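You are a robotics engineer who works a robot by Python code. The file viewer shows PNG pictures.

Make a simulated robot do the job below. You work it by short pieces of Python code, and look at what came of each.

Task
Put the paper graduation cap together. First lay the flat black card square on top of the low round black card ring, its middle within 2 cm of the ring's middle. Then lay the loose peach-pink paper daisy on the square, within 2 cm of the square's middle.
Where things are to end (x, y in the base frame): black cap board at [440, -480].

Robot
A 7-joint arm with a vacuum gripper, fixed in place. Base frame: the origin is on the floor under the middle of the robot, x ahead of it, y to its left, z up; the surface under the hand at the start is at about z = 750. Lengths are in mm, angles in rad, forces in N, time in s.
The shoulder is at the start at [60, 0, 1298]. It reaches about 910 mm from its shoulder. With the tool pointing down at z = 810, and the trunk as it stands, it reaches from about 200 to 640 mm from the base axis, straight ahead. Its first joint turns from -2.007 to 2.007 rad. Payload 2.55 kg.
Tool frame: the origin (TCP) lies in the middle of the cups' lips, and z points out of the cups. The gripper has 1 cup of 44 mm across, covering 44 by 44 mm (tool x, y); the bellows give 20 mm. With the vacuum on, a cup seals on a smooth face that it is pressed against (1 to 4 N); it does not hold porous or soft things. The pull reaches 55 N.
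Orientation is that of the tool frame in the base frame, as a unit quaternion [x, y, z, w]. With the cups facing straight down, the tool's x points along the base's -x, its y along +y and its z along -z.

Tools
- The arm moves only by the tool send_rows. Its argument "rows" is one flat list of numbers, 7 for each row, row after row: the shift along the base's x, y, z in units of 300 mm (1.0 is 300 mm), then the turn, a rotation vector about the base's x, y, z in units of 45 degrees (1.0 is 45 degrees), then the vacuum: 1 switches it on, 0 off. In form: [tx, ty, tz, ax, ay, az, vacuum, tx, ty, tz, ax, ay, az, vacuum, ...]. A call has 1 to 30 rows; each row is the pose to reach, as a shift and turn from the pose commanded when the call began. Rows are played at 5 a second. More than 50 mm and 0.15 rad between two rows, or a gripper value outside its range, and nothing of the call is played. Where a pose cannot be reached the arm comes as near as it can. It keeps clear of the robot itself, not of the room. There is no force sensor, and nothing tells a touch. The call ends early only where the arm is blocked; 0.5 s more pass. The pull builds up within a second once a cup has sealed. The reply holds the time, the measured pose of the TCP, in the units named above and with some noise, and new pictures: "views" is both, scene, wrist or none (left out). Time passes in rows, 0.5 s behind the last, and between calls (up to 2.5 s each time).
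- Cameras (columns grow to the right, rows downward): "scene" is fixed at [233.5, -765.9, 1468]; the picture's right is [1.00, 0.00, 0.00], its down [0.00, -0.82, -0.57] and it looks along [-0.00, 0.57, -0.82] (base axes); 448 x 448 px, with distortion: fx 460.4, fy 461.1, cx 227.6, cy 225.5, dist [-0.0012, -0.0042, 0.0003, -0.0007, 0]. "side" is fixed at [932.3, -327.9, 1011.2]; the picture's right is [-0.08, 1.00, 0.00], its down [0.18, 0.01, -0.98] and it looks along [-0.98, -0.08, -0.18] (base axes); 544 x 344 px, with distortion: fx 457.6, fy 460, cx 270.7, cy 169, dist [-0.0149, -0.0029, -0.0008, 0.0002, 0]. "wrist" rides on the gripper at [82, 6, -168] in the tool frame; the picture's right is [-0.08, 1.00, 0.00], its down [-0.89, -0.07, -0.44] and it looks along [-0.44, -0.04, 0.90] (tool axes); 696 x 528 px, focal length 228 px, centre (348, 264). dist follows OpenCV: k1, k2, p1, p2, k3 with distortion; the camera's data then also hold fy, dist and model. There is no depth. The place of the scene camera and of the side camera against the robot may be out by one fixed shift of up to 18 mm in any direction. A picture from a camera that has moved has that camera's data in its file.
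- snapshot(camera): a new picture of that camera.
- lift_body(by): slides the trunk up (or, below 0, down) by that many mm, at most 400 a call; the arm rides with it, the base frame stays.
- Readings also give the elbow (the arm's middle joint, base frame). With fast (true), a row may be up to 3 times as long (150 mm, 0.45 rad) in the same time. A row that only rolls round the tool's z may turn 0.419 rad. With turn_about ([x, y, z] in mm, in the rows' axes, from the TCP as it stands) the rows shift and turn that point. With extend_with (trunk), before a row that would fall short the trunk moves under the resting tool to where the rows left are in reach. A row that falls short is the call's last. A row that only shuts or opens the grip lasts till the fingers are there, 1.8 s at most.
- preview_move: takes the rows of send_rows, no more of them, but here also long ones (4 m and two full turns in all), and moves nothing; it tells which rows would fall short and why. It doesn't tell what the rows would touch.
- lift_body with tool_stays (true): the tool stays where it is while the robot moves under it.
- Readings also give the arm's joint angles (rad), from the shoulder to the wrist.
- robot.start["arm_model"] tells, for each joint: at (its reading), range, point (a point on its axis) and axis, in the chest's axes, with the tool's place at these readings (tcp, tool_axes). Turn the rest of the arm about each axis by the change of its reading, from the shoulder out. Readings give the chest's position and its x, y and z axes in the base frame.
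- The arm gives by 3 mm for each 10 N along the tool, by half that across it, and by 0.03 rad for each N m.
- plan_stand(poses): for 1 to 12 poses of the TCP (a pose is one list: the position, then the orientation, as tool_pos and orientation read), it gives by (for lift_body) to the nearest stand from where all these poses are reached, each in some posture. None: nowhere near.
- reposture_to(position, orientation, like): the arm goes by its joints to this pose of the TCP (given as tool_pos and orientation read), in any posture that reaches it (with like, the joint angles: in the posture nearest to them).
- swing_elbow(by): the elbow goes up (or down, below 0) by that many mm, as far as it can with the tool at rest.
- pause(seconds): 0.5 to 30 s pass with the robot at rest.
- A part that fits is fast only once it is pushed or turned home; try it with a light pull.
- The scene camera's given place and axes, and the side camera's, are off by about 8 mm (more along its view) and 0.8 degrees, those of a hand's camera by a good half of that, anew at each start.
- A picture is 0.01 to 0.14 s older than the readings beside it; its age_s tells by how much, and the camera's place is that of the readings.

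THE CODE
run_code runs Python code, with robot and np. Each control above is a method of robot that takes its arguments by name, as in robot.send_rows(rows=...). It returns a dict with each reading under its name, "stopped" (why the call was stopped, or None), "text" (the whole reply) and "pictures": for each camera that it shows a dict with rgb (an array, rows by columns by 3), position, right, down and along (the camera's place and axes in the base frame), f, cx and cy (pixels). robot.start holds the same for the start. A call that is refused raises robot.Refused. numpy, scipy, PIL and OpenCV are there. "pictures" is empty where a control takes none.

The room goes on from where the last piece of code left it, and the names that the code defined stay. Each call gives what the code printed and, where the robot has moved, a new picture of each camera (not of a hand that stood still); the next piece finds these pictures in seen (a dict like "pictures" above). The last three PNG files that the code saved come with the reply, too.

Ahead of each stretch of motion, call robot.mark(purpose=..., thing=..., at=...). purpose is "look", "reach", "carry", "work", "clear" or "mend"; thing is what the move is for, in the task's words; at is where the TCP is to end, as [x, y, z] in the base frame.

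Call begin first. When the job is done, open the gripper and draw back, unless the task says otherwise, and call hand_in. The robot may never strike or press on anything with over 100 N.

Request:
begin()

```text
The code runs in /workdir/runs/start0.
t: 0.0
tool_pos: [1.2, -424.7, 1005.3]
orientation: [0.0, 1.0, -0.001, 0.001]
joint angles: [1.705, 0.391, 0.532, 1.562, 0.0, 0.654, -1.705]
elbow: [30.7, -206.2, 1511.4]
trunk travel left (down, up): [-850.0, 140.0]
chest position: [-0.7, -0.0, 1295.8]
chest axes: [[1.0, -0.0004, 0.0009], [0.0004, 1.0, 0.0006], [-0.0009, -0.0006, 1.0]]
at 0 s; pictures: scene, wrist, side
```

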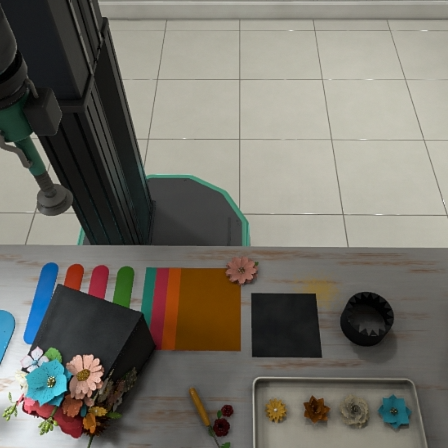

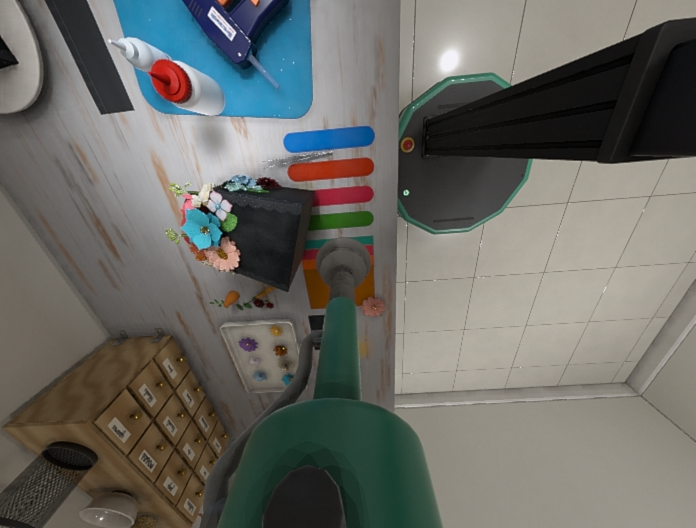

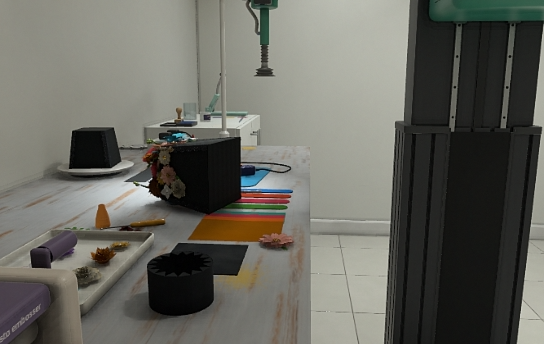

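```python
from PIL import Image
import cv2
S=robot.start
print({k:v for k,v in S.items() if k not in('pictures',)})
for n,p in S['pictures'].items():
    print(n,{k:v for k,v in p.items() if k!='rgb'})
def crop(p,box,s,name):
    im=Image.fromarray(p['rgb'] if isinstance(p,dict) else p).crop(box)
    im=im.resize((im.width*s,im.height*s),Image.BICUBIC); im.save(name)
crop(S['pictures']['scene'],(210,240,410,380),6,'a.png')
crop(S['pictures']['side'],(130,215,310,330),6,'b.png')
crop(S['pictures']['wrist'],(280,220,420,400),6,'c.png')
```

```text
{'stopped': None, 'text': 't: 0.0\ntool_pos: [1.2, -424.7, 1005.3]\norientation: [0.0, 1.0, -0.001, 0.001]\njoint angles: [1.705, 0.391, 0.532, 1.562, 0.0, 0.654, -1.705]\nelbow: [30.7, -206.2, 1511.4]\ntrunk travel left (down, up): [-850.0, 140.0]\nchest position: [-0.7, -0.0, 1295.8]\nchest axes: [[1.0, -0.0004, 0.0009], [0.0004, 1.0, 0.0006], [-0.0009, -0.0006, 1.0]]', 't': 0.0, 'tool_pos': [1.2, -424.7, 1005.3], 'orientation': [0.0, 1.0, -0.001, 0.001], 'joint angles': [1.705, 0.391, 0.532, 1.562, 0.0, 0.654, -1.705], 'elbow': [30.7, -206.2, 1511.4], 'trunk travel left (down, up)': [-850.0, 140.0], 'chest position': [-0.7, -0.0, 1295.8], 'chest axes': [[1.0, -0.0004, 0.0009], [0.0004, 1.0, 0.0006], [-0.0009, -0.0006, 1.0]], 'arm_model': {'at': [1.70501, 0.39183, 0.53215, 1.56277, 0.0, 0.65467, -1.70466], 'range': [[-1.95477, 1.95477], [-0.31416, 2.70526], [-0.45379, 1.65806], [0.03491, 2.56563], [-2.86234, 2.86234], [-2.00713, 0.95993], [-3.00197, 3.00197]], 'point': [[61.1, 0.8, -99.8], [61.2, 0.8, 0.2], [53.3, -58.5, 145.2], [33.8, -203.8, 211.3], [21.7, -293.0, 152.9], [4.0, -422.9, -17.6], [3.9, -423.0, -87.6]], 'axis': [[-0.0009, -0.0006, -1.0], [0.991, -0.1339, -0.0009], [0.991, -0.1339, -0.0009], [0.991, -0.1339, -0.0009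], [-0.0823, -0.604, -0.7927], [0.991, -0.1338, -0.0009], [-0.001, -0.0006, -1.0]], 'slides': [False, False, False, False, False, False, False], 'tcp': [3.7, -423.1, -290.6], 'tool_axes': [[-1.0, 0.0004, 0.001], [0.0004, 1.0, -0.0006], [-0.001, -0.0006, -1.0]]}}
scene {'position': array([ 233.5, -765.9, 1468. ]), 'right': array([1.    , 0.0043, 0.    ]), 'down': array([ 0.0035, -0.8219, -0.5696]), 'along': array([-0.0024,  0.5696, -0.822 ]), 'f': 460.4, 'cx': 227.6, 'cy': 225.5, 'fy': 461.1, 'dist': array([-0.0012, -0.0042,  0.0003, -0.0007,  0.    ]), 'model': 'radial', 'age_s': 0.082}
wrist {'position': array([ -80.9, -418.2, 1174.3]), 'right': array([0.08  , 0.9968, 0.0015]), 'down': array([ 0.8923, -0.0723,  0.4456]), 'along': array([ 0.4444, -0.0344, -0.8952]), 'f': 227.6, 'cx': 348.0, 'cy': 264.0, 'age_s': 0.03}
side {'position': array([ 932.3, -327.9, 1011.2]), 'right': array([-0.0816,  0.9967,  0.    ]), 'down': array([ 0.1836,  0.015 , -0.9829]), 'along': array([-0.9796, -0.0802, -0.1842]), 'f': 457.6, 'cx': 270.7, 'cy': 169.0, 'fy': 460.0, 'dist': array([-0.0149, -0.0029, -0.0008,  0.0002,  0.    ]), 'model': 'radial', 'age_s': 0.076}
at 0 s; pictures: a.png, b.png, c.png
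```

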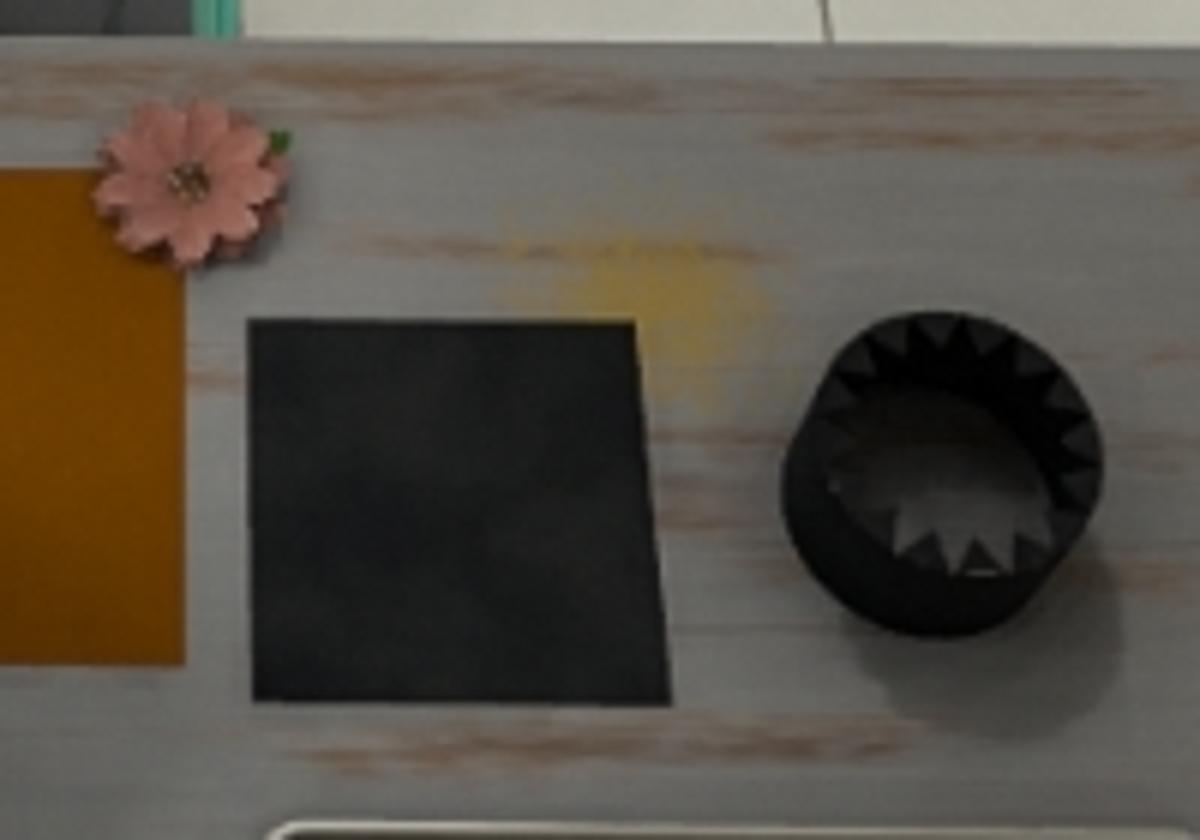

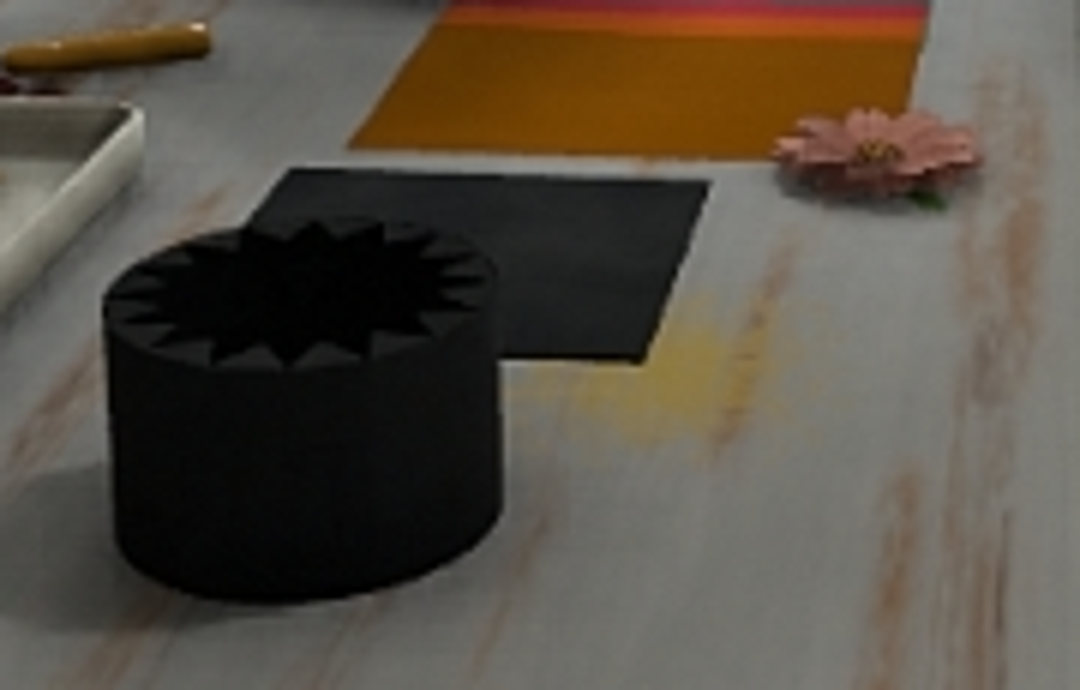

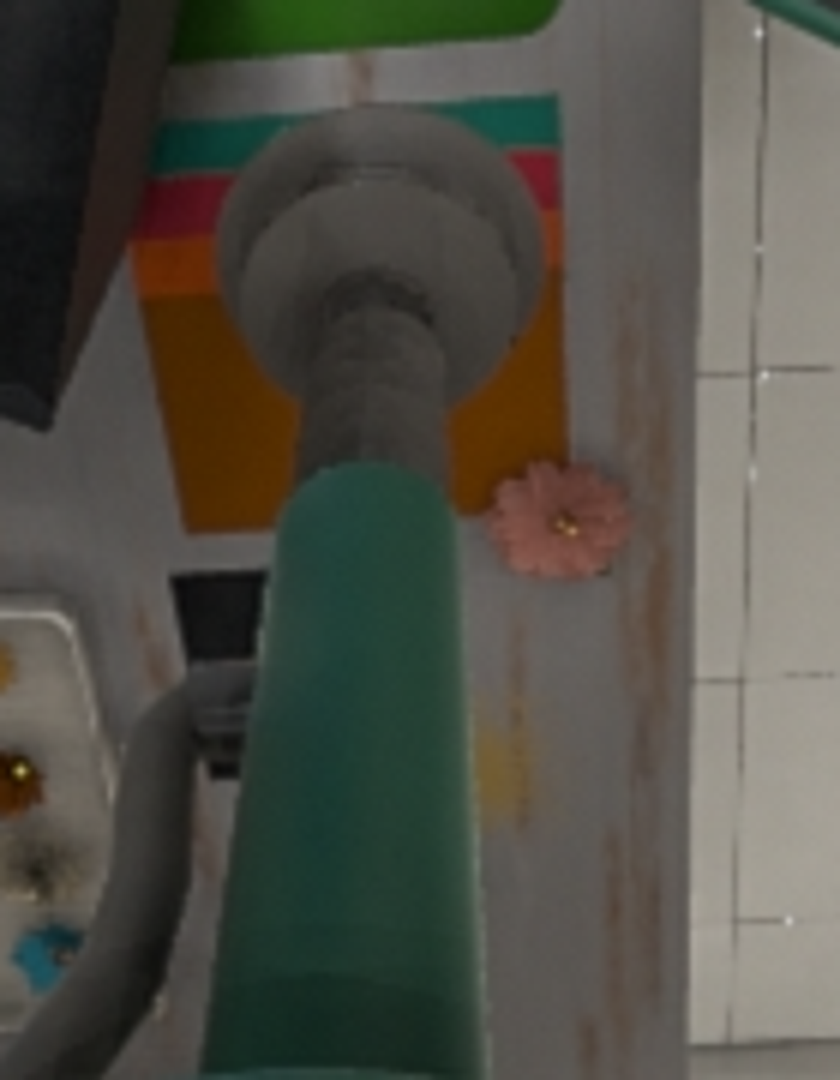

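```python
def ray(p,u,v):
    fy=p.get('fy',p['f'])
    if 'dist' in p:
        K=np.array([[p['f'],0,p['cx']],[0,fy,p['cy']],[0,0,1]])
        x,y=cv2.undistortPoints(np.array([[[u,v]]],float),K,np.array(p['dist']))[0,0]
    else: x,y=(u-p['cx'])/p['f'],(v-p['cy'])/fy
    d=np.array(p['along'])+x*np.array(p['right'])+y*np.array(p['down'])
    return np.array(p['position'],float),d/np.linalg.norm(d)
def onz(p,u,v,z):
    o,d=ray(p,u,v); return o+d*(z-o[2])/d[2]
def proj(p,X):
    X=np.array(X,float)-p['position']
    x,y,z=X@p['right'],X@p['down'],X@p['along']
    x/=z;y/=z
    if 'dist' in p:
        k1,k2,p1,p2,k3=p['dist'];r=x*x+y*y
        x,y=x*(1+k1*r+k2*r*r)+2*p1*x*y+p2*(r+2*x*x), y*(1+k1*r+k2*r*r)+p1*(r+2*y*y)+2*p2*x*y
    return np.array([p['cx']+p['f']*x,p['cy']+p.get('fy',p['f'])*y])
def tri(rs):
    A=np.zeros((3,3));b=np.zeros(3)
    for o,d in rs:
        M=np.eye(3)-np.outer(d,d);A+=M;b+=M@o
    X=np.linalg.solve(A,b)
    return X,[round(float(np.linalg.norm(np.cross(X-o,d))),1) for o,d in rs]
np.set_printoptions(precision=1,suppress=True)
sc,sd,wr=[S['pictures'][k] for k in('scene','side','wrist')]
A=lambda X,Y:(210+X/6,240+Y/6)
B=lambda X,Y:(130+X/6,215+Y/6)
C=lambda X,Y:(280+X/6,220+Y/6)
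for n,a,b,c in [('sq -x+y',(248,319),(711,181),None),('sq +x+y',(635,322),(645,363),None),('sq -x-y',(253,701),(289,168),(171,574)),('sq +x-y',(673,706),None,(211,778)),('daisy',(188,181),(878,152),(566,523)),('orange',(185,665),(347,149),(187,533)),('ringtop',(965,445),(302,292),None)]:
    rs=[]
    if a: rs.append(ray(sc,*A(*a)))
    if b: rs.append(ray(sd,*B(*b)))
    if c: rs.append(ray(wr,*C(*c)))
    print(n,tri(rs),[o+d*(750-o[2])/d[2] for o,d in rs])
print(proj(sc,S['tool_pos']),proj(sd,S['tool_pos']),proj(wr,S['tool_pos']))
crop(sc,(20,160,100,230),10,'a.png');crop(sd,(235,40,295,90),12,'b.png')
```

```text
sq -x+y (array([ 271.6, -417.2,  767.9]), [1.3, 1.3]) [array([ 272.9, -409.7,  750. ]), array([ 221. , -422.8,  750. ])]
sq +x+y (array([ 380.3, -417.3,  766.4]), [1.0, 1.0]) [array([ 383.9, -410.2,  750. ]), array([ 342.1, -422.4,  750. ])]
sq -x-y (array([ 260.9, -530.3,  761.3]), [11.2, 3.4, 11.4]) [array([ 271.4, -521. ,  750. ]), array([ 220.6, -541.1,  750. ]), array([ 257.3, -537.8,  750. ])]
sq +x-y (array([ 375.7, -531.1,  751.1]), [10.1, 10.1]) [array([ 382.3, -521.9,  750. ]), array([ 367.3, -538. ,  750. ])]
daisy (array([ 246.6, -377.6,  764.2]), [10.1, 4.9, 11.5]) [array([ 256.2, -364.7,  750. ]), array([ 193.8, -378.8,  750. ]), array([ 245.2, -383. ,  750. ])]
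orange (array([ 242.8, -520.5,  760.5]), [11.6, 3.8, 12.1]) [array([ 253.6, -511.3,  750. ]), array([ 203.8, -529.1,  750. ]), array([ 238.1, -528.5,  750. ])]
ringtop (array([ 451.8, -472.2,  809.6]), [1.9, 1.9]) [array([ 472.2, -447.7,  750. ]), array([ 307.4, -513.1,  750. ])]
[ 42.8 211.3] [260.5  85.8] [347.8 262.1]
at 0 s; pictures: a.png, b.png
```

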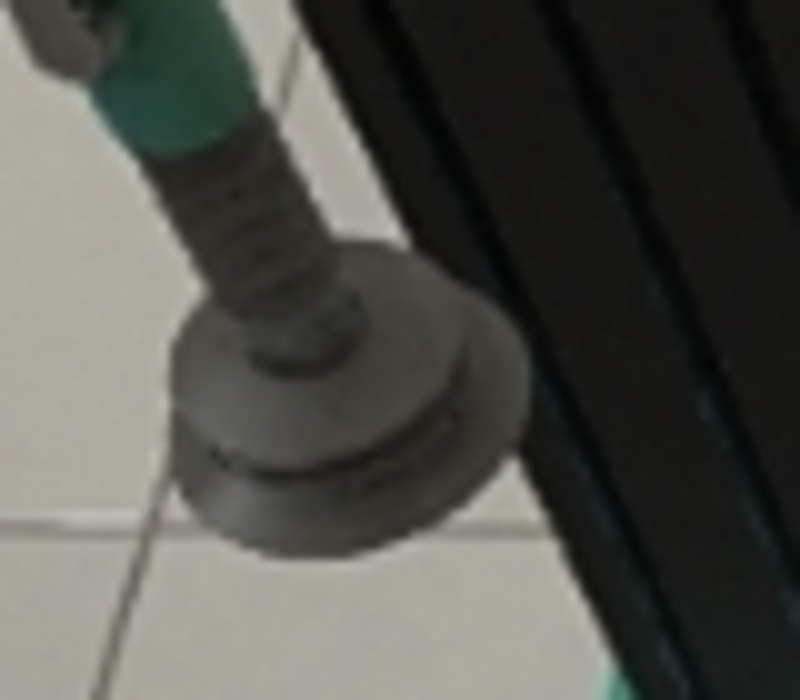

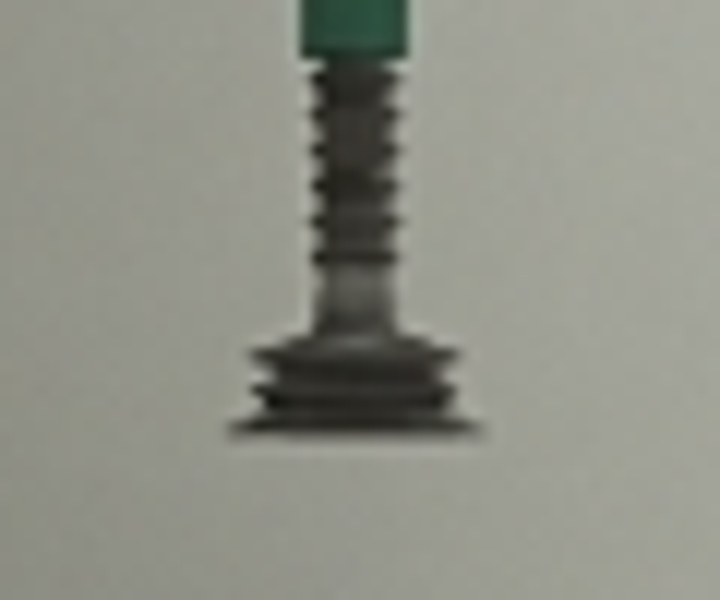

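```python
from scipy.optimize import least_squares
from scipy.spatial.transform import Rotation as Rot
q=[0,1,0,0]
poses=[[315,-483,748]+q,[440,-480,790]+q,[440,-480,880]+q,[243,-382,755]+q,[315,-483,860]+q]
print(robot.plan_stand(poses=poses))
print(robot.preview_move(rows=[314/300,-58/300,0,0,0,0,0, 314/300,-58/300,-255/300,0,0,0,0, 439/300,-55/300,-160/300,0,0,0,0, 439/300,-55/300,-210/300,0,0,0,0])['text'])
crop(sc,(0,240,224,448),5,'a.png');crop(wr,(160,90,420,330),4,'b.png');crop(sd,(120,120,320,260),6,'c.png')
```

```text
{'stopped': None, 'text': 'by: None', 'by': None, 'pictures': {}}
would fall short: row 3, 4 (row 3: joint 6 at its end (1 is at the shoulder); short by 36.0 mm and 0.0 rad; no clear posture reaches the last pose from here; it does with the tool turned by [-0.524, 0.0, 0.0] rad about the base axes; with extend_with the robot looks for a place from which the rows are in reach)
at 0 s; pictures: scene, wrist, side, a.png, b.png, c.png
```

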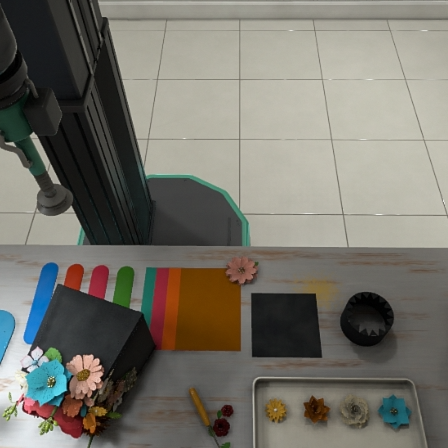

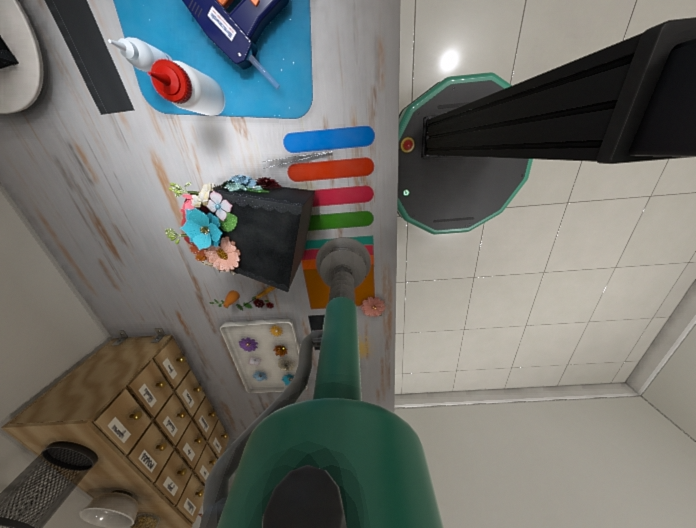

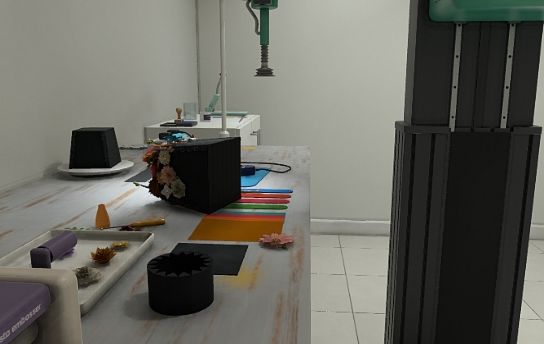

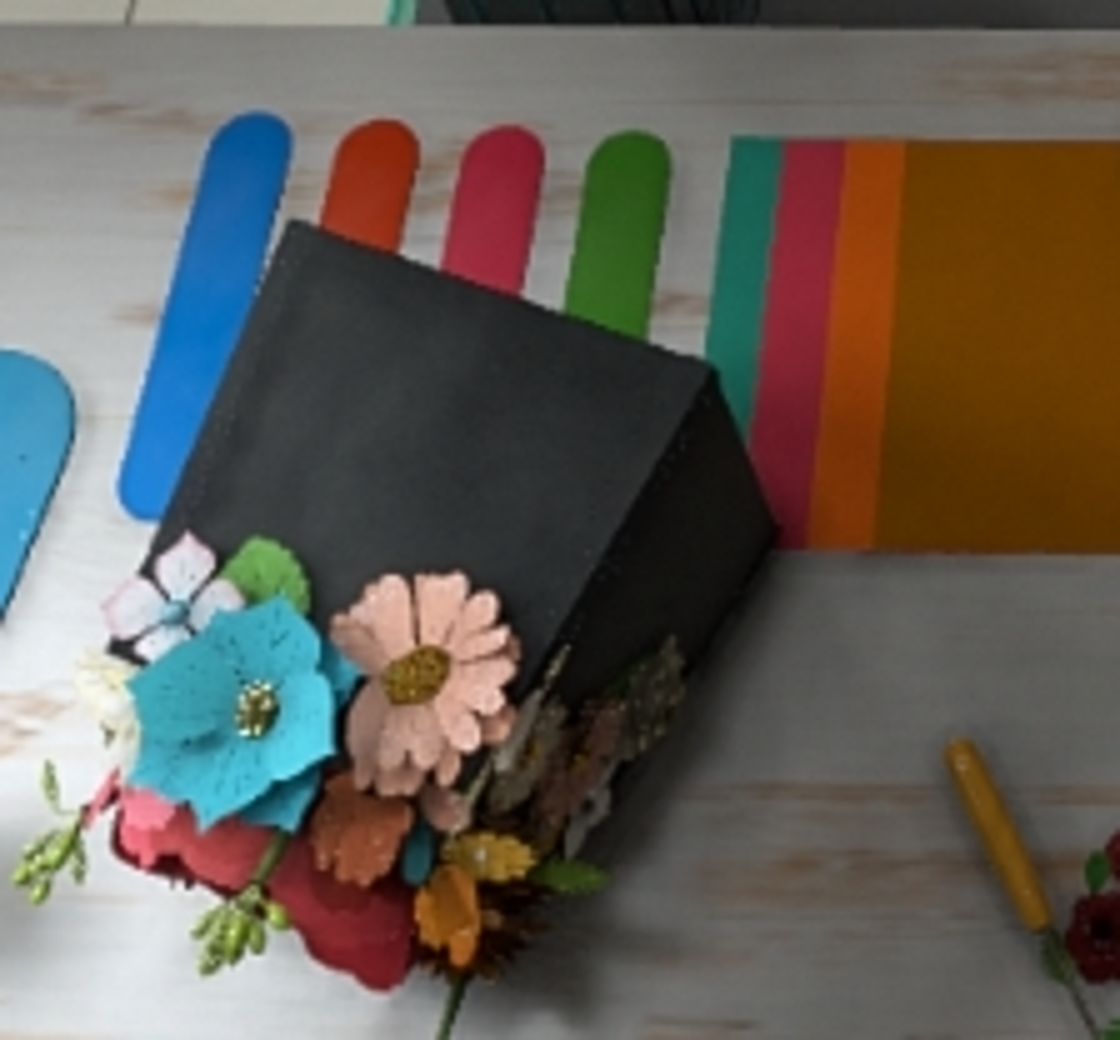

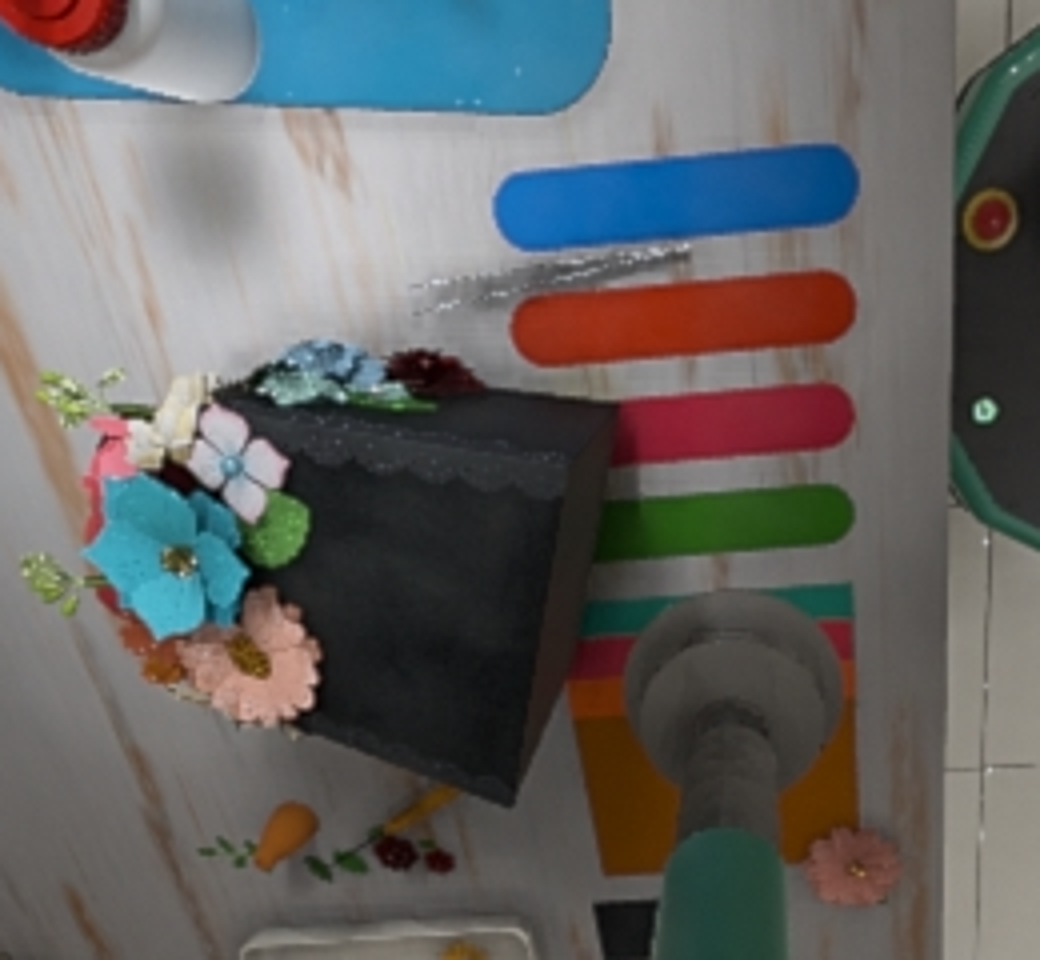

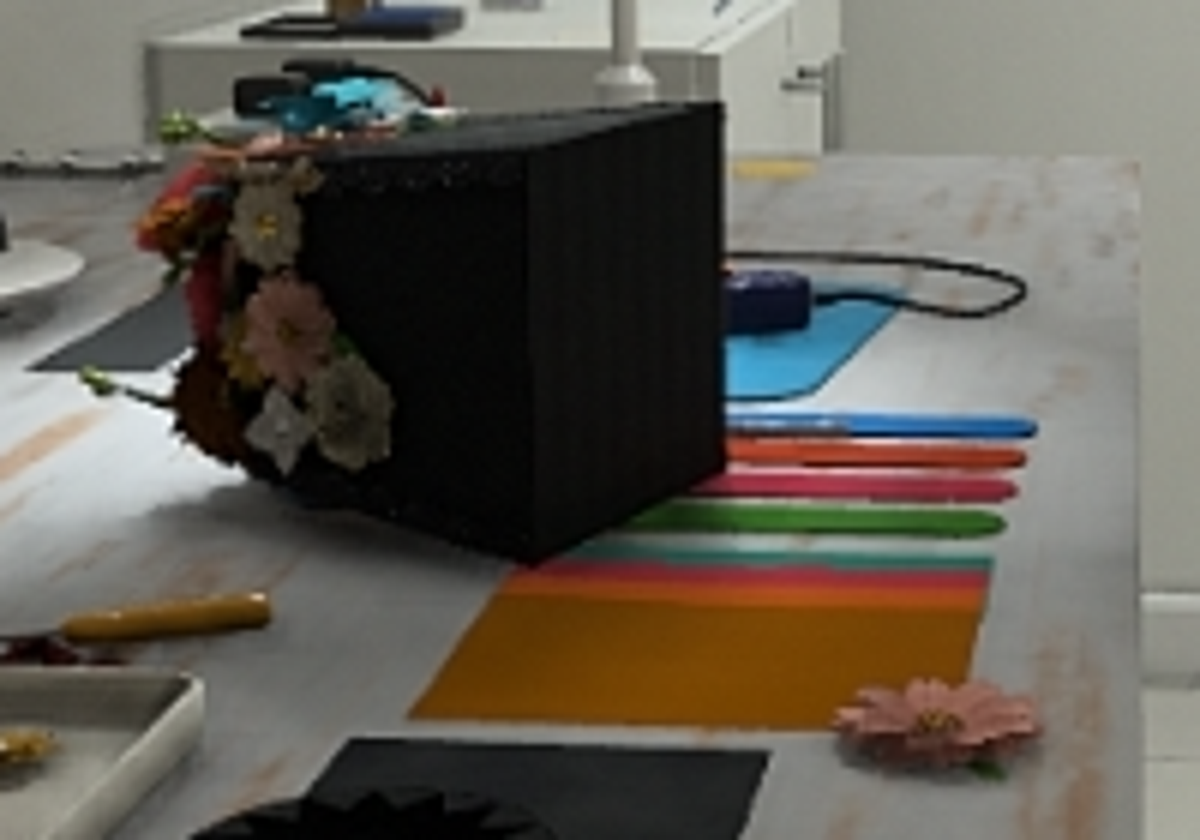

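```python
for P in ([315,-483,748],[440,-480,795],[440,-480,810],[440,-480,830],[440,-480,860],[440,-480,880],[435,-475,795],[430,-470,795],[430,-470,850],[243,-382,755],[243,-382,850]):
    print(P,robot.plan_stand(poses=[P+q])['text'])
for P in ([440,-480,795],[435,-475,795],[430,-470,795],[425,-465,795],[440,-480,870],[440,-480,900]):
    d=(np.array(P)-S['tool_pos'])/300
    print(P,robot.preview_move(rows=[314/300,-58/300,-0.3,0,0,0,0]+list(d)+[0,0,0,0])['text'])
M=S['arm_model']
def fk(qs):
    T=np.eye(4)
    for i in range(7):
        R=Rot.from_rotvec(np.array(M['axis'][i])/np.linalg.norm(M['axis'][i])*(qs[i]-M['at'][i])).as_matrix()
        p=np.array(M['point'][i]);Ti=np.eye(4);Ti[:3,:3]=R;Ti[:3,3]=p-R@p
        T=T@Ti
    return T[:3,:3]@M['tcp']+T[:3,3], T[:3,:3]@np.array(M['tool_axes']).T
from scipy.optimize import minimize
for dz in range(-560,-300,20):
    r=minimize(lambda x:-np.hypot(*fk([M['at'][0],x[0],x[1],x[2],0,np.pi-x.sum(),0])[0][:2]),[1.4,0,0.8],bounds=M['range'][1:4],constraints=[{'type':'eq','fun':lambda x:fk([M['at'][0],x[0],x[1],x[2],0,np.pi-x.sum(),0])[0][2]-dz},{'type':'ineq','fun':lambda x:0.96-(np.pi-x.sum())}])
    print(dz,round(-r.fun,1),np.round(r.x,2).tolist())
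```

```text
[315, -483, 748] by: -200.0
[440, -480, 795] by: None
[440, -480, 810] by: None
[440, -480, 830] by: None
[440, -480, 860] by: None
[440, -480, 880] by: None
[435, -475, 795] by: None
[430, -470, 795] by: None
[430, -470, 850] by: None
[243, -382, 755] by: 0.0
[243, -382, 850] by: 0.0
[440, -480, 795] would fall short: row 2 (row 2: joint 6 at its end (1 is at the shoulder); short by 41.0 mm and 0.0 rad; no clear posture reaches the last pose from here; it does with the tool turned by [-0.524, 0.0, 0.0] rad about the base axes; with extend_with the robot looks for a place from which the rows are in reach)
[435, -475, 795] would fall short: row 2 (row 2: joint 6 at its end (1 is at the shoulder); short by 30.0 mm and 0.0 rad; no clear posture reaches the last pose from here; it does with the tool turned by [-0.192, -0.192, 0.0] rad about the base axes; with extend_with the robot looks for a place from which the rows are in reach)
[430, -470, 795] would fall short: row 2 (row 2: joint 6 at its end (1 is at the shoulder); short by 18.0 mm and 0.0 rad; the last pose is in reach with the trunk moved by -100.0 mm; with extend_with the robot looks for a place from which the rows are in reach)
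[425, -465, 795] would fall short: row 2 (row 2: joint 6 at its end (1 is at the shoulder); short by 5.0 mm and 0.0 rad; the last pose is in reach with the trunk moved by -50.0 mm; with extend_with the robot looks for a place from which the rows are in reach)
[440, -480, 870] would fall short: row 2 (row 2: joint 6 at its end (1 is at the shoulder); short by 24.0 mm and 0.0 rad; no clear posture reaches the last pose from here; it does with the tool turned by [-0.262, 0.0, 0.0] rad about the base axes; with extend_with the robot looks for a place from which the rows are in reach)
[440, -480, 900] would fall short: row 2 (row 2: joint 6 at its end (1 is at the shoulder); short by 27.0 mm and 0.0 rad; no clear posture reaches the last pose from here; it does with the tool turned by [-0.262, 0.0, 0.0] rad about the base axes; with extend_with the robot looks for a place from which the rows are in reach)
-560 561.5 [2.01, -0.22, 0.39]
-540 570.1 [1.94, -0.22, 0.46]
-520 577.1 [1.88, -0.22, 0.53]
-500 582.6 [1.81, -0.22, 0.59]
-480 586.8 [1.75, -0.22, 0.66]
-460 589.7 [1.68, -0.22, 0.72]
-440 591.3 [1.62, -0.22, 0.79]
-420 591.6 [1.56, -0.22, 0.85]
-400 590.7 [1.49, -0.22, 0.91]
-380 588.5 [1.43, -0.22, 0.98]
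-360 585.0 [1.37, -0.22, 1.04]
-340 580.2 [1.3, -0.22, 1.1]
-320 574.0 [1.24, -0.22, 1.17]
at 0 s; pictures: scene, wrist, side
```

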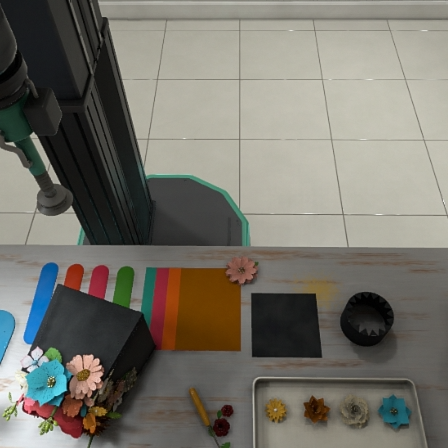

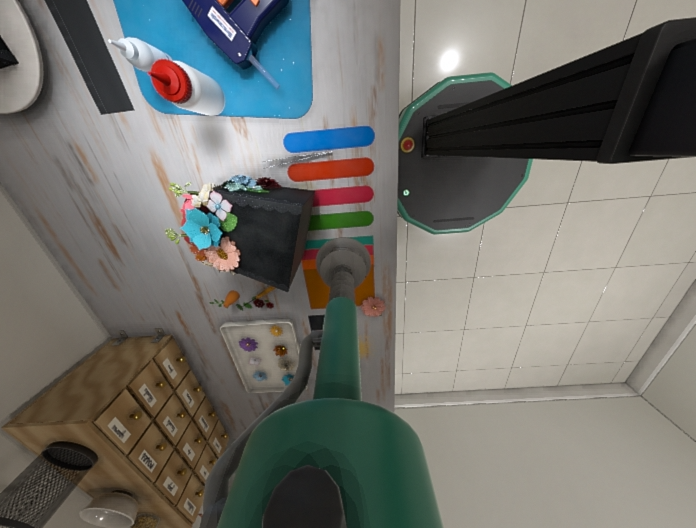

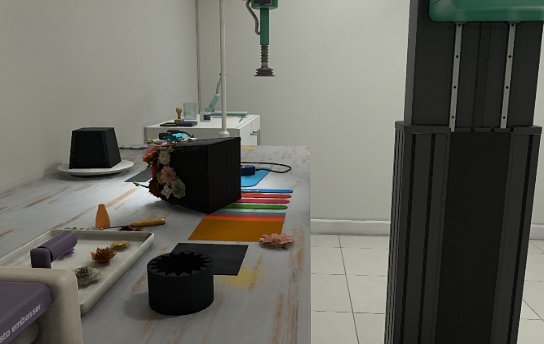

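```python
cmd=np.array(S['tool_pos'],float); cmdR=Rot.identity()   # cmdR: turn from straight down
def bez(pts,n=400):
    from math import comb
    pts=np.array(pts,float);k=len(pts)-1;t=np.linspace(0,1,n)[:,None]
    return sum(comb(k,i)*t**i*(1-t)**(k-i)*pts[i] for i in range(k+1))
def mkrows(pts,n,vac,R1=None):
    c=bez([cmd]+list(pts));s=np.r_[0,np.cumsum(np.linalg.norm(np.diff(c,axis=0),axis=1))]
    t=np.arange(1,n+1)/n; e=0.5-0.5*np.cos(np.pi*t)
    P=np.stack([np.interp(e*s[-1],s,c[:,i]) for i in range(3)],1)
    rv=np.zeros(3) if R1 is None else (R1*cmdR.inv()).as_rotvec()
    rows=[]
    for i in range(n):
        v=vac[i] if hasattr(vac,'__len__') else vac
        rows+=list((P[i]-cmd)/300)+list(rv*e[i]/(np.pi/4))+[v]
    return [float(x) for x in rows],P
log=[]
def go(pts,n,vac,R1=None,views='both'):
    global cmd,cmdR
    rows,P=mkrows(pts,n,vac,R1)
    r=robot.send_rows(rows=rows,views=views)
    cmd=P[-1].copy()
    if R1 is not None: cmdR=R1
    print(r['text']);print('stopped',r['stopped'],'cmd',cmd);log.append(r)
    return r
pts=[[255,-455,1005],[298,-462,905]]
rows,P=mkrows(pts,12,0);print(P)
print(robot.preview_move(rows=rows)['text'])
robot.mark(purpose='reach',thing='flat black card square',at=[298,-462,748])
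r1=go(pts,12,0)
```

```text
[[   6.8 -425.4 1005.3]
 [  23.2 -427.3 1005.1]
 [  49.3 -430.5 1004.3]
 [  83.3 -434.6 1002.2]
 [ 122.7 -439.3  997.9]
 [ 164.5 -444.5  990.5]
 [ 205.5 -449.6  979. ]
 [ 241.7 -454.2  963. ]
 [ 269.6 -457.9  943.6]
 [ 287.1 -460.3  924.2]
 [ 295.6 -461.6  910.1]
 [ 298.  -462.   905. ]]
every row is in reach
t: 3.4
tool_pos: [298.7, -460.2, 904.4]
orientation: [0.001, 1.0, 0.0, 0.0]
joint angles: [1.093, 0.911, 0.428, 1.091, 0.002, 0.712, -1.093]
elbow: [189.6, -254.7, 1395.5]
joints allow a turn about the tool's z of: [4.014, -1.92]
trunk travel left (down, up): [-850.0, 140.0]
chest position: [0.7, -1.3, 1297.1]
chest axes: [[1.0, 0.0, -0.0003], [0.0, 1.0, 0.0009], [0.0003, -0.0009, 1.0]]
stopped None cmd [ 298. -462.  905.]
at 3 s; pictures: scene, wrist, side
```

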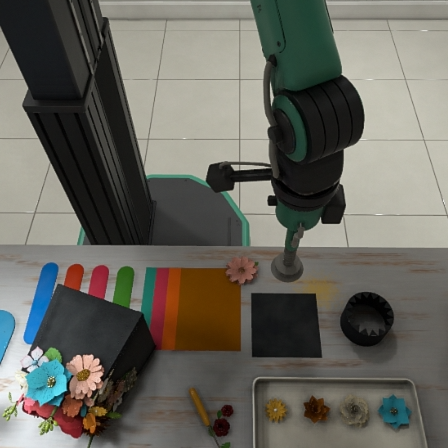

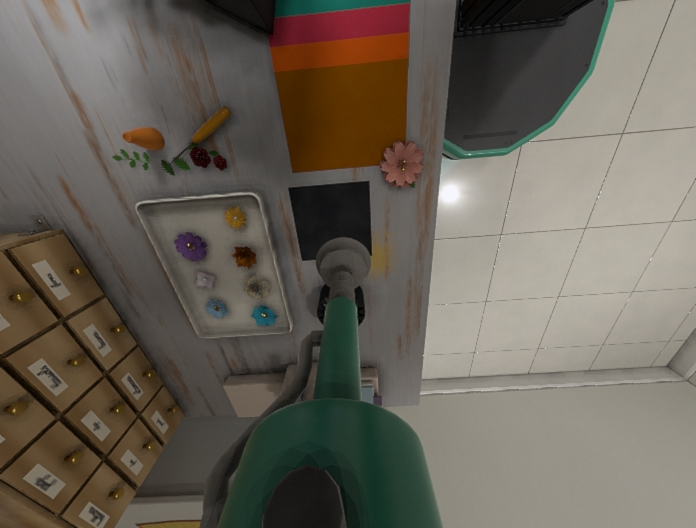

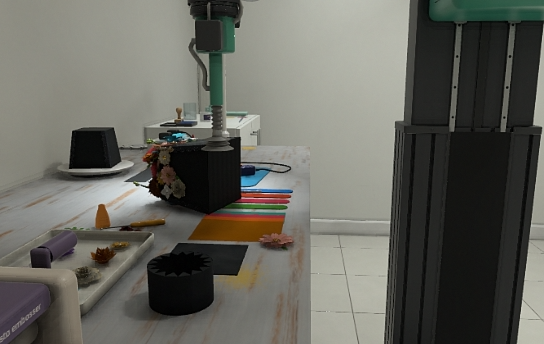

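```python
V1=dict(seen)
print({k:v for k,v in V1['wrist'].items() if k!='rgb'})
crop(V1['wrist'],(270,130,440,340),6,'a.png');crop(V1['scene'],(255,235,325,295),12,'b.png');crop(V1['side'],(185,110,255,170),12,'c.png')
```

```text
{'position': array([ 216.3, -455. , 1074.8]), 'right': array([0.1, 1. , 0. ]), 'down': array([ 0.9, -0.1,  0.4]), 'along': array([ 0.4, -0. , -0.9]), 'f': 227.6, 'cx': 348.0, 'cy': 264.0, 'age_s': 0.018}
at 3 s; pictures: a.png, b.png, c.png
```

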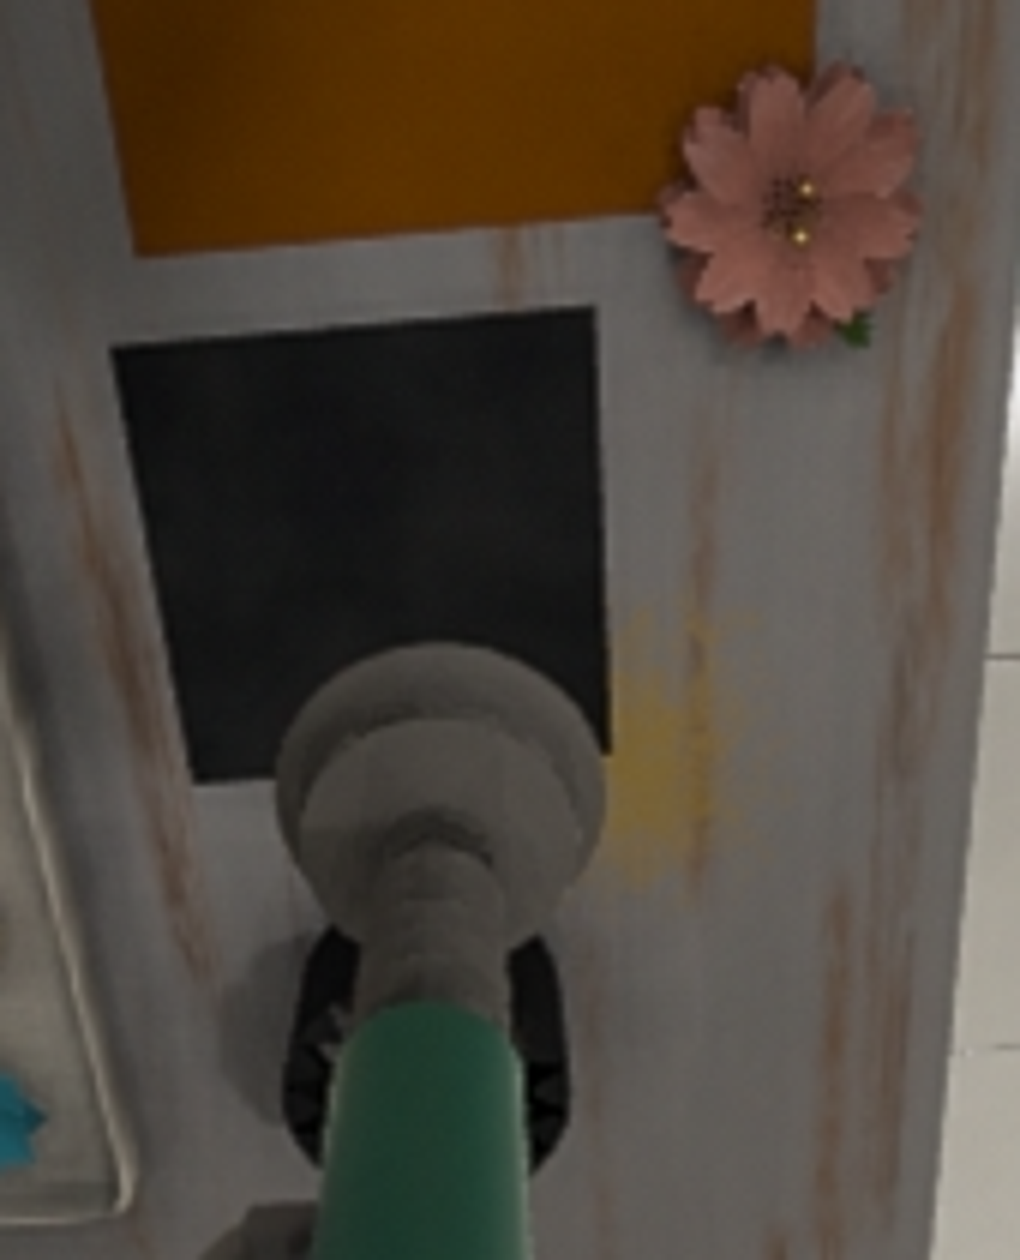

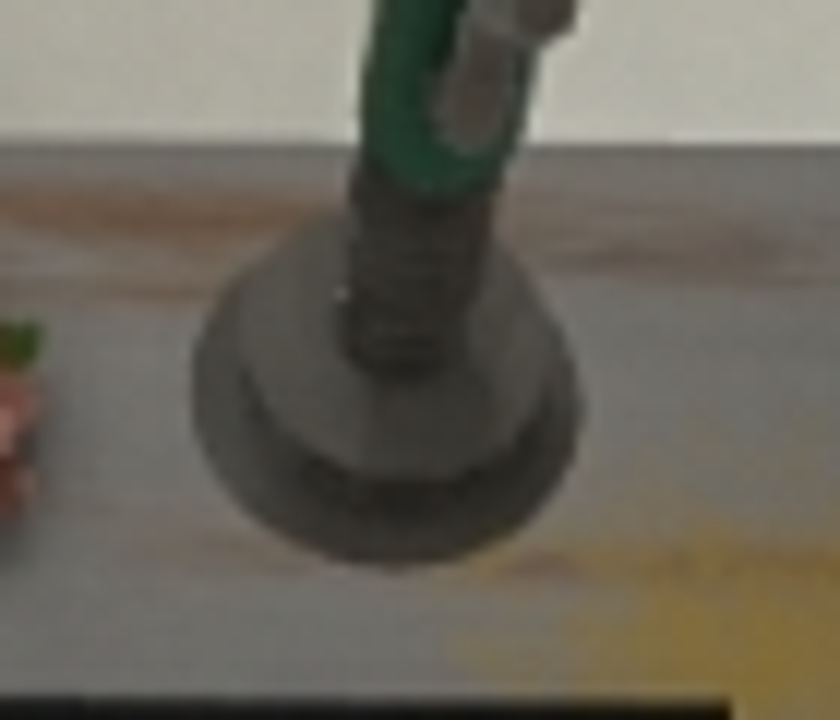

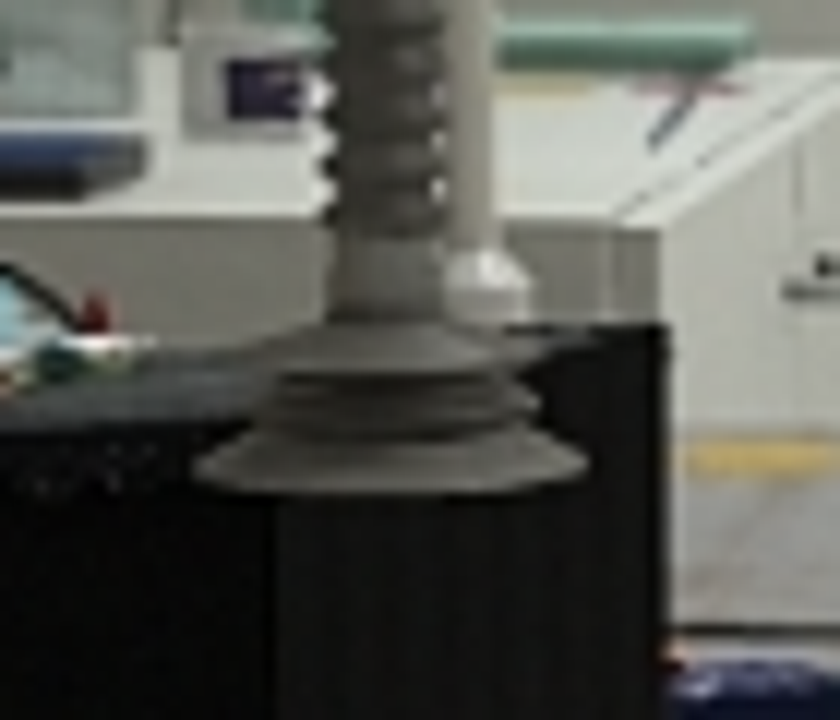

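```python
def cp(x0,y0,s): return lambda X,Y:(x0+X/s,y0+Y/s)
W1=cp(270,130,6);A0=cp(0,240,5);W0=cp(160,90,4);B0=cp(120,120,6)
w1=V1['wrist']
obs=[] # (camtype,pic,name,uv)
def add(t,p,n,uv): obs.append((t,p,n,np.array(uv,float)))
for n,a,b,c,d in [('s_mp',(248,319),(711,181),None,(596,305)),('s_pp',(635,322),(645,363),None,(612,754)),('s_mm',(253,701),(289,168),(171,574),(110,349)),('s_pm',(673,706),None,(211,778),(194,785)),('daisy',(188,181),(878,152),(566,523),(793,208)),('orange',(185,665),(347,149),(187,533),(136,257)),('ringtop',(965,445),(302,292),None,None),('leaf',(280,142),(930,200),None,(857,332))]:
    if a: add('scene',sc,n,A(*a))
    if b: add('side',sd,n,B(*b))
    if c: add('wrist',wr,n,C(*c))
    if d: add('wrist',w1,n,W1(*d))
for n,a,b,c in [('teal',(732,136),(994,556),(851,583)),('boxA',(291,220),(722,101),(571,458)),('boxB',(716,368),(527,152),(513,806)),('boxC',(781,533),(535,566),None)]:
    add('scene',sc,n,A0(*a));add('side',sd,n,B0(*b))
    if c: add('wrist',wr,n,W0(*c))
known={'t0':np.array(S['tool_pos']),'t1':np.array(r1['tool_pos'])}
add('scene',sc,'t0',(55.2,201.5));add('side',sd,'t0',(264.7,75.8));add('wrist',wr,'t0',(343.5,262.6))
add('scene',sc,'t1',cp(255,235,12)(387,398));add('side',sd,'t1',cp(185,110,12)(391,466));add('wrist',w1,'t1',(343.5,262.6))
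def corr(t,p,x):
    i={'scene':0,'side':6,'wrist':12}[t];dt=x[i:i+3];dr=x[i+3:i+6]
    Rm=np.stack([p['right'],p['down'],p['along']],1);p=dict(p)
    p['position']=p['position']+Rm@dt+(x[18:21] if t!='wrist' else 0)
    Rn=Rm@Rot.from_rotvec(dr).as_matrix()
    p['right'],p['down'],p['along']=Rn.T
    return p
def solve(flat=('s_mp','s_pp','s_mm','s_pm','orange','teal')):
    names=sorted({o[2] for o in obs}-set(known))
    X0=[tri([ray(o[1],*o[3]) for o in obs if o[2]==n])[0] for n in names]
    def res(x):
        pts=dict(zip(names,x[21:].reshape(-1,3)));pts.update(known);r=[]
        for t,p,n,uv in obs: r+=list((proj(corr(t,p,x),pts[n])-uv)/(1.2 if n in('daisy','leaf','ringtop') else 0.5))
        r+=list(x[0:3]/[5,5,8])+list(x[3:6]/0.01)+list(x[6:9]/[5,5,8])+list(x[9:12]/0.01)+list(x[12:15]/3)+list(x[15:18]/0.006)+list(x[18:21]/10)
        zm=np.mean([pts[n][2] for n in flat]); r+=[(pts[n][2]-zm)/0.7 for n in flat]
        return np.array(r)
    o=least_squares(res,np.r_[np.zeros(21),np.ravel(X0)],x_scale=np.r_[([1]*3+[.002]*3)*3,[1]*(3+3*len(names))])
    cov=np.linalg.inv(o.jac.T@o.jac);sdv=np.sqrt(np.diag(cov))[21:].reshape(-1,3)
    pts=dict(zip(names,o.x[21:].reshape(-1,3)))
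    for n,s in zip(names,sdv): print(n,pts[n],s)
    print('cost',o.cost,len(o.fun),'max',np.abs(o.fun).max());print(np.round(o.x[:21],3).tolist())
    return o.x,pts
X,PT=solve()
print('square',np.mean([PT[k] for k in('s_mp','s_pp','s_mm','s_pm')],0))
```

```text
boxA [ -23.3 -475.6  879.8] [0.7 0.7 1. ]
boxB [ 102.7 -519.   880.6] [0.7 0.7 0.9]
boxC [ 103.1 -518.9  750. ] [1.1 1.1 1.6]
daisy [ 239.7 -381.6  753.4] [1.3 1.3 2. ]
leaf [ 266.5 -366.7  750.7] [1.4 1.4 2.1]
orange [ 237.6 -524.3  748.8] [0.8 0.8 1.2]
ringtop [ 439.1 -478.4  793.8] [1.9 1.4 1.8]
s_mm [ 255.9 -534.   749.2] [0.8 0.8 1.3]
s_mp [ 256.  -424.1  749.4] [0.8 0.8 1.3]
s_pm [ 365.7 -534.   749.2] [0.9 0.8 1.4]
s_pp [ 366.2 -424.2  749.3] [0.9 0.8 1.3]
teal [  72.2 -376.1  749.1] [1.1 1.1 1.3]
cost 16.12585210835124 113 max 1.691244289556721
[-2.088, -2.6, -1.844, -0.011, -0.005, -0.005, -2.756, 3.546, 3.854, -0.009, -0.001, -0.004, 3.952, -0.636, 2.867, 0.0, 0.001, 0.006, -10.777, -4.388, -6.759]
square [ 310.9 -479.1  749.3]
at 3 s; pictures: none, as the robot has not moved
```

```python
robot.mark(purpose='reach',thing='flat black card square',at=[294,-458,744])
r=robot.lift_body(by=-60);print(r['text'])
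cmd=cmd+[0,0,-60]
d=lambda P:list((np.array(P)-cmd)/300)+[0,0,0,0]
print(robot.preview_move(rows=d([294,-458,744])+d([294,-458,825])+d([423,-459,825])+d([423,-459,790]))['text'])
r2=go([[294,-458,820],[294,-458,744]],8,[0]*5+[1]*3)
```

```text
t: 4.7
tool_pos: [298.2, -461.3, 846.6]
orientation: [0.0, 1.0, 0.0, 0.0]
joint angles: [1.093, 0.909, 0.435, 1.086, 0.002, 0.712, -1.093]
elbow: [191.3, -250.6, 1336.6]
trunk travel left (down, up): [-790.0, 200.0]
chest position: [-0.2, -1.6, 1240.0]
chest axes: [[1.0, 0.0, -0.0003], [0.0, 1.0, 0.0009], [0.0003, -0.0009, 1.0]]
every row is in reach
t: 6.6
tool_pos: [294.3, -457.2, 751.7]
orientation: [0.0, 1.0, -0.003, 0.001]
joint angles: [1.094, 1.185, 0.421, 0.909, -0.003, 0.625, -1.093]
elbow: [196.7, -266.3, 1256.3]
joints allow a turn about the tool's z of: [4.014, -1.92]
trunk travel left (down, up): [-790.0, 200.0]
chest position: [-2.7, 3.3, 1240.2]
chest axes: [[1.0, 0.0001, 0.0021], [-0.0001, 1.0, -0.0029], [-0.0021, 0.0029, 1.0]]
stopped None cmd [ 294. -458.  744.]
at 7 s; pictures: scene, wrist, side
```

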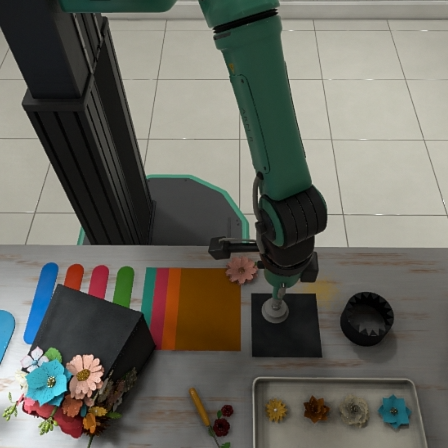

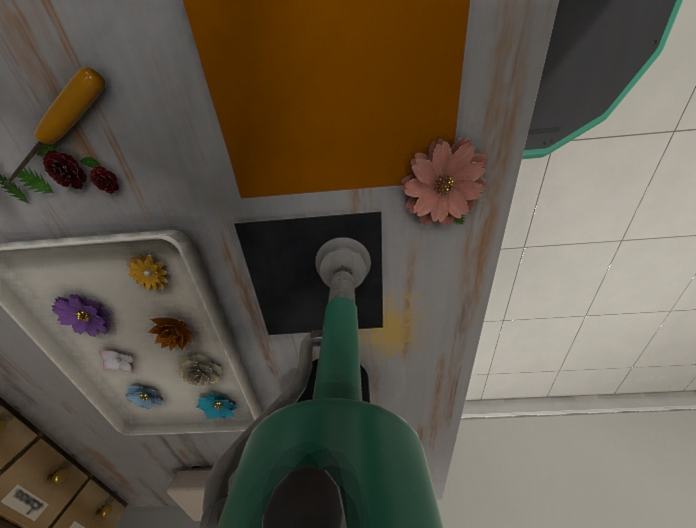

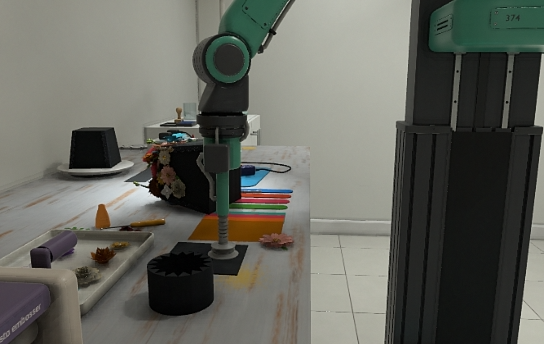

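```python
V2=dict(seen)
print({k:v for k,v in V2['wrist'].items() if k!='rgb'})
crop(V2['wrist'],(225,125,500,345),4,'a.png');crop(V2['wrist'],(390,125,500,235),9,'b.png');crop(V2['side'],(135,215,305,325),7,'c.png')
```

```text
{'position': array([ 211.5, -450. ,  919.3]), 'right': array([ 0.1,  1. , -0. ]), 'down': array([ 0.9, -0.1,  0.4]), 'along': array([ 0.4, -0. , -0.9]), 'f': 227.6, 'cx': 348.0, 'cy': 264.0, 'age_s': 0.033}
at 7 s; pictures: a.png, b.png, c.png
```

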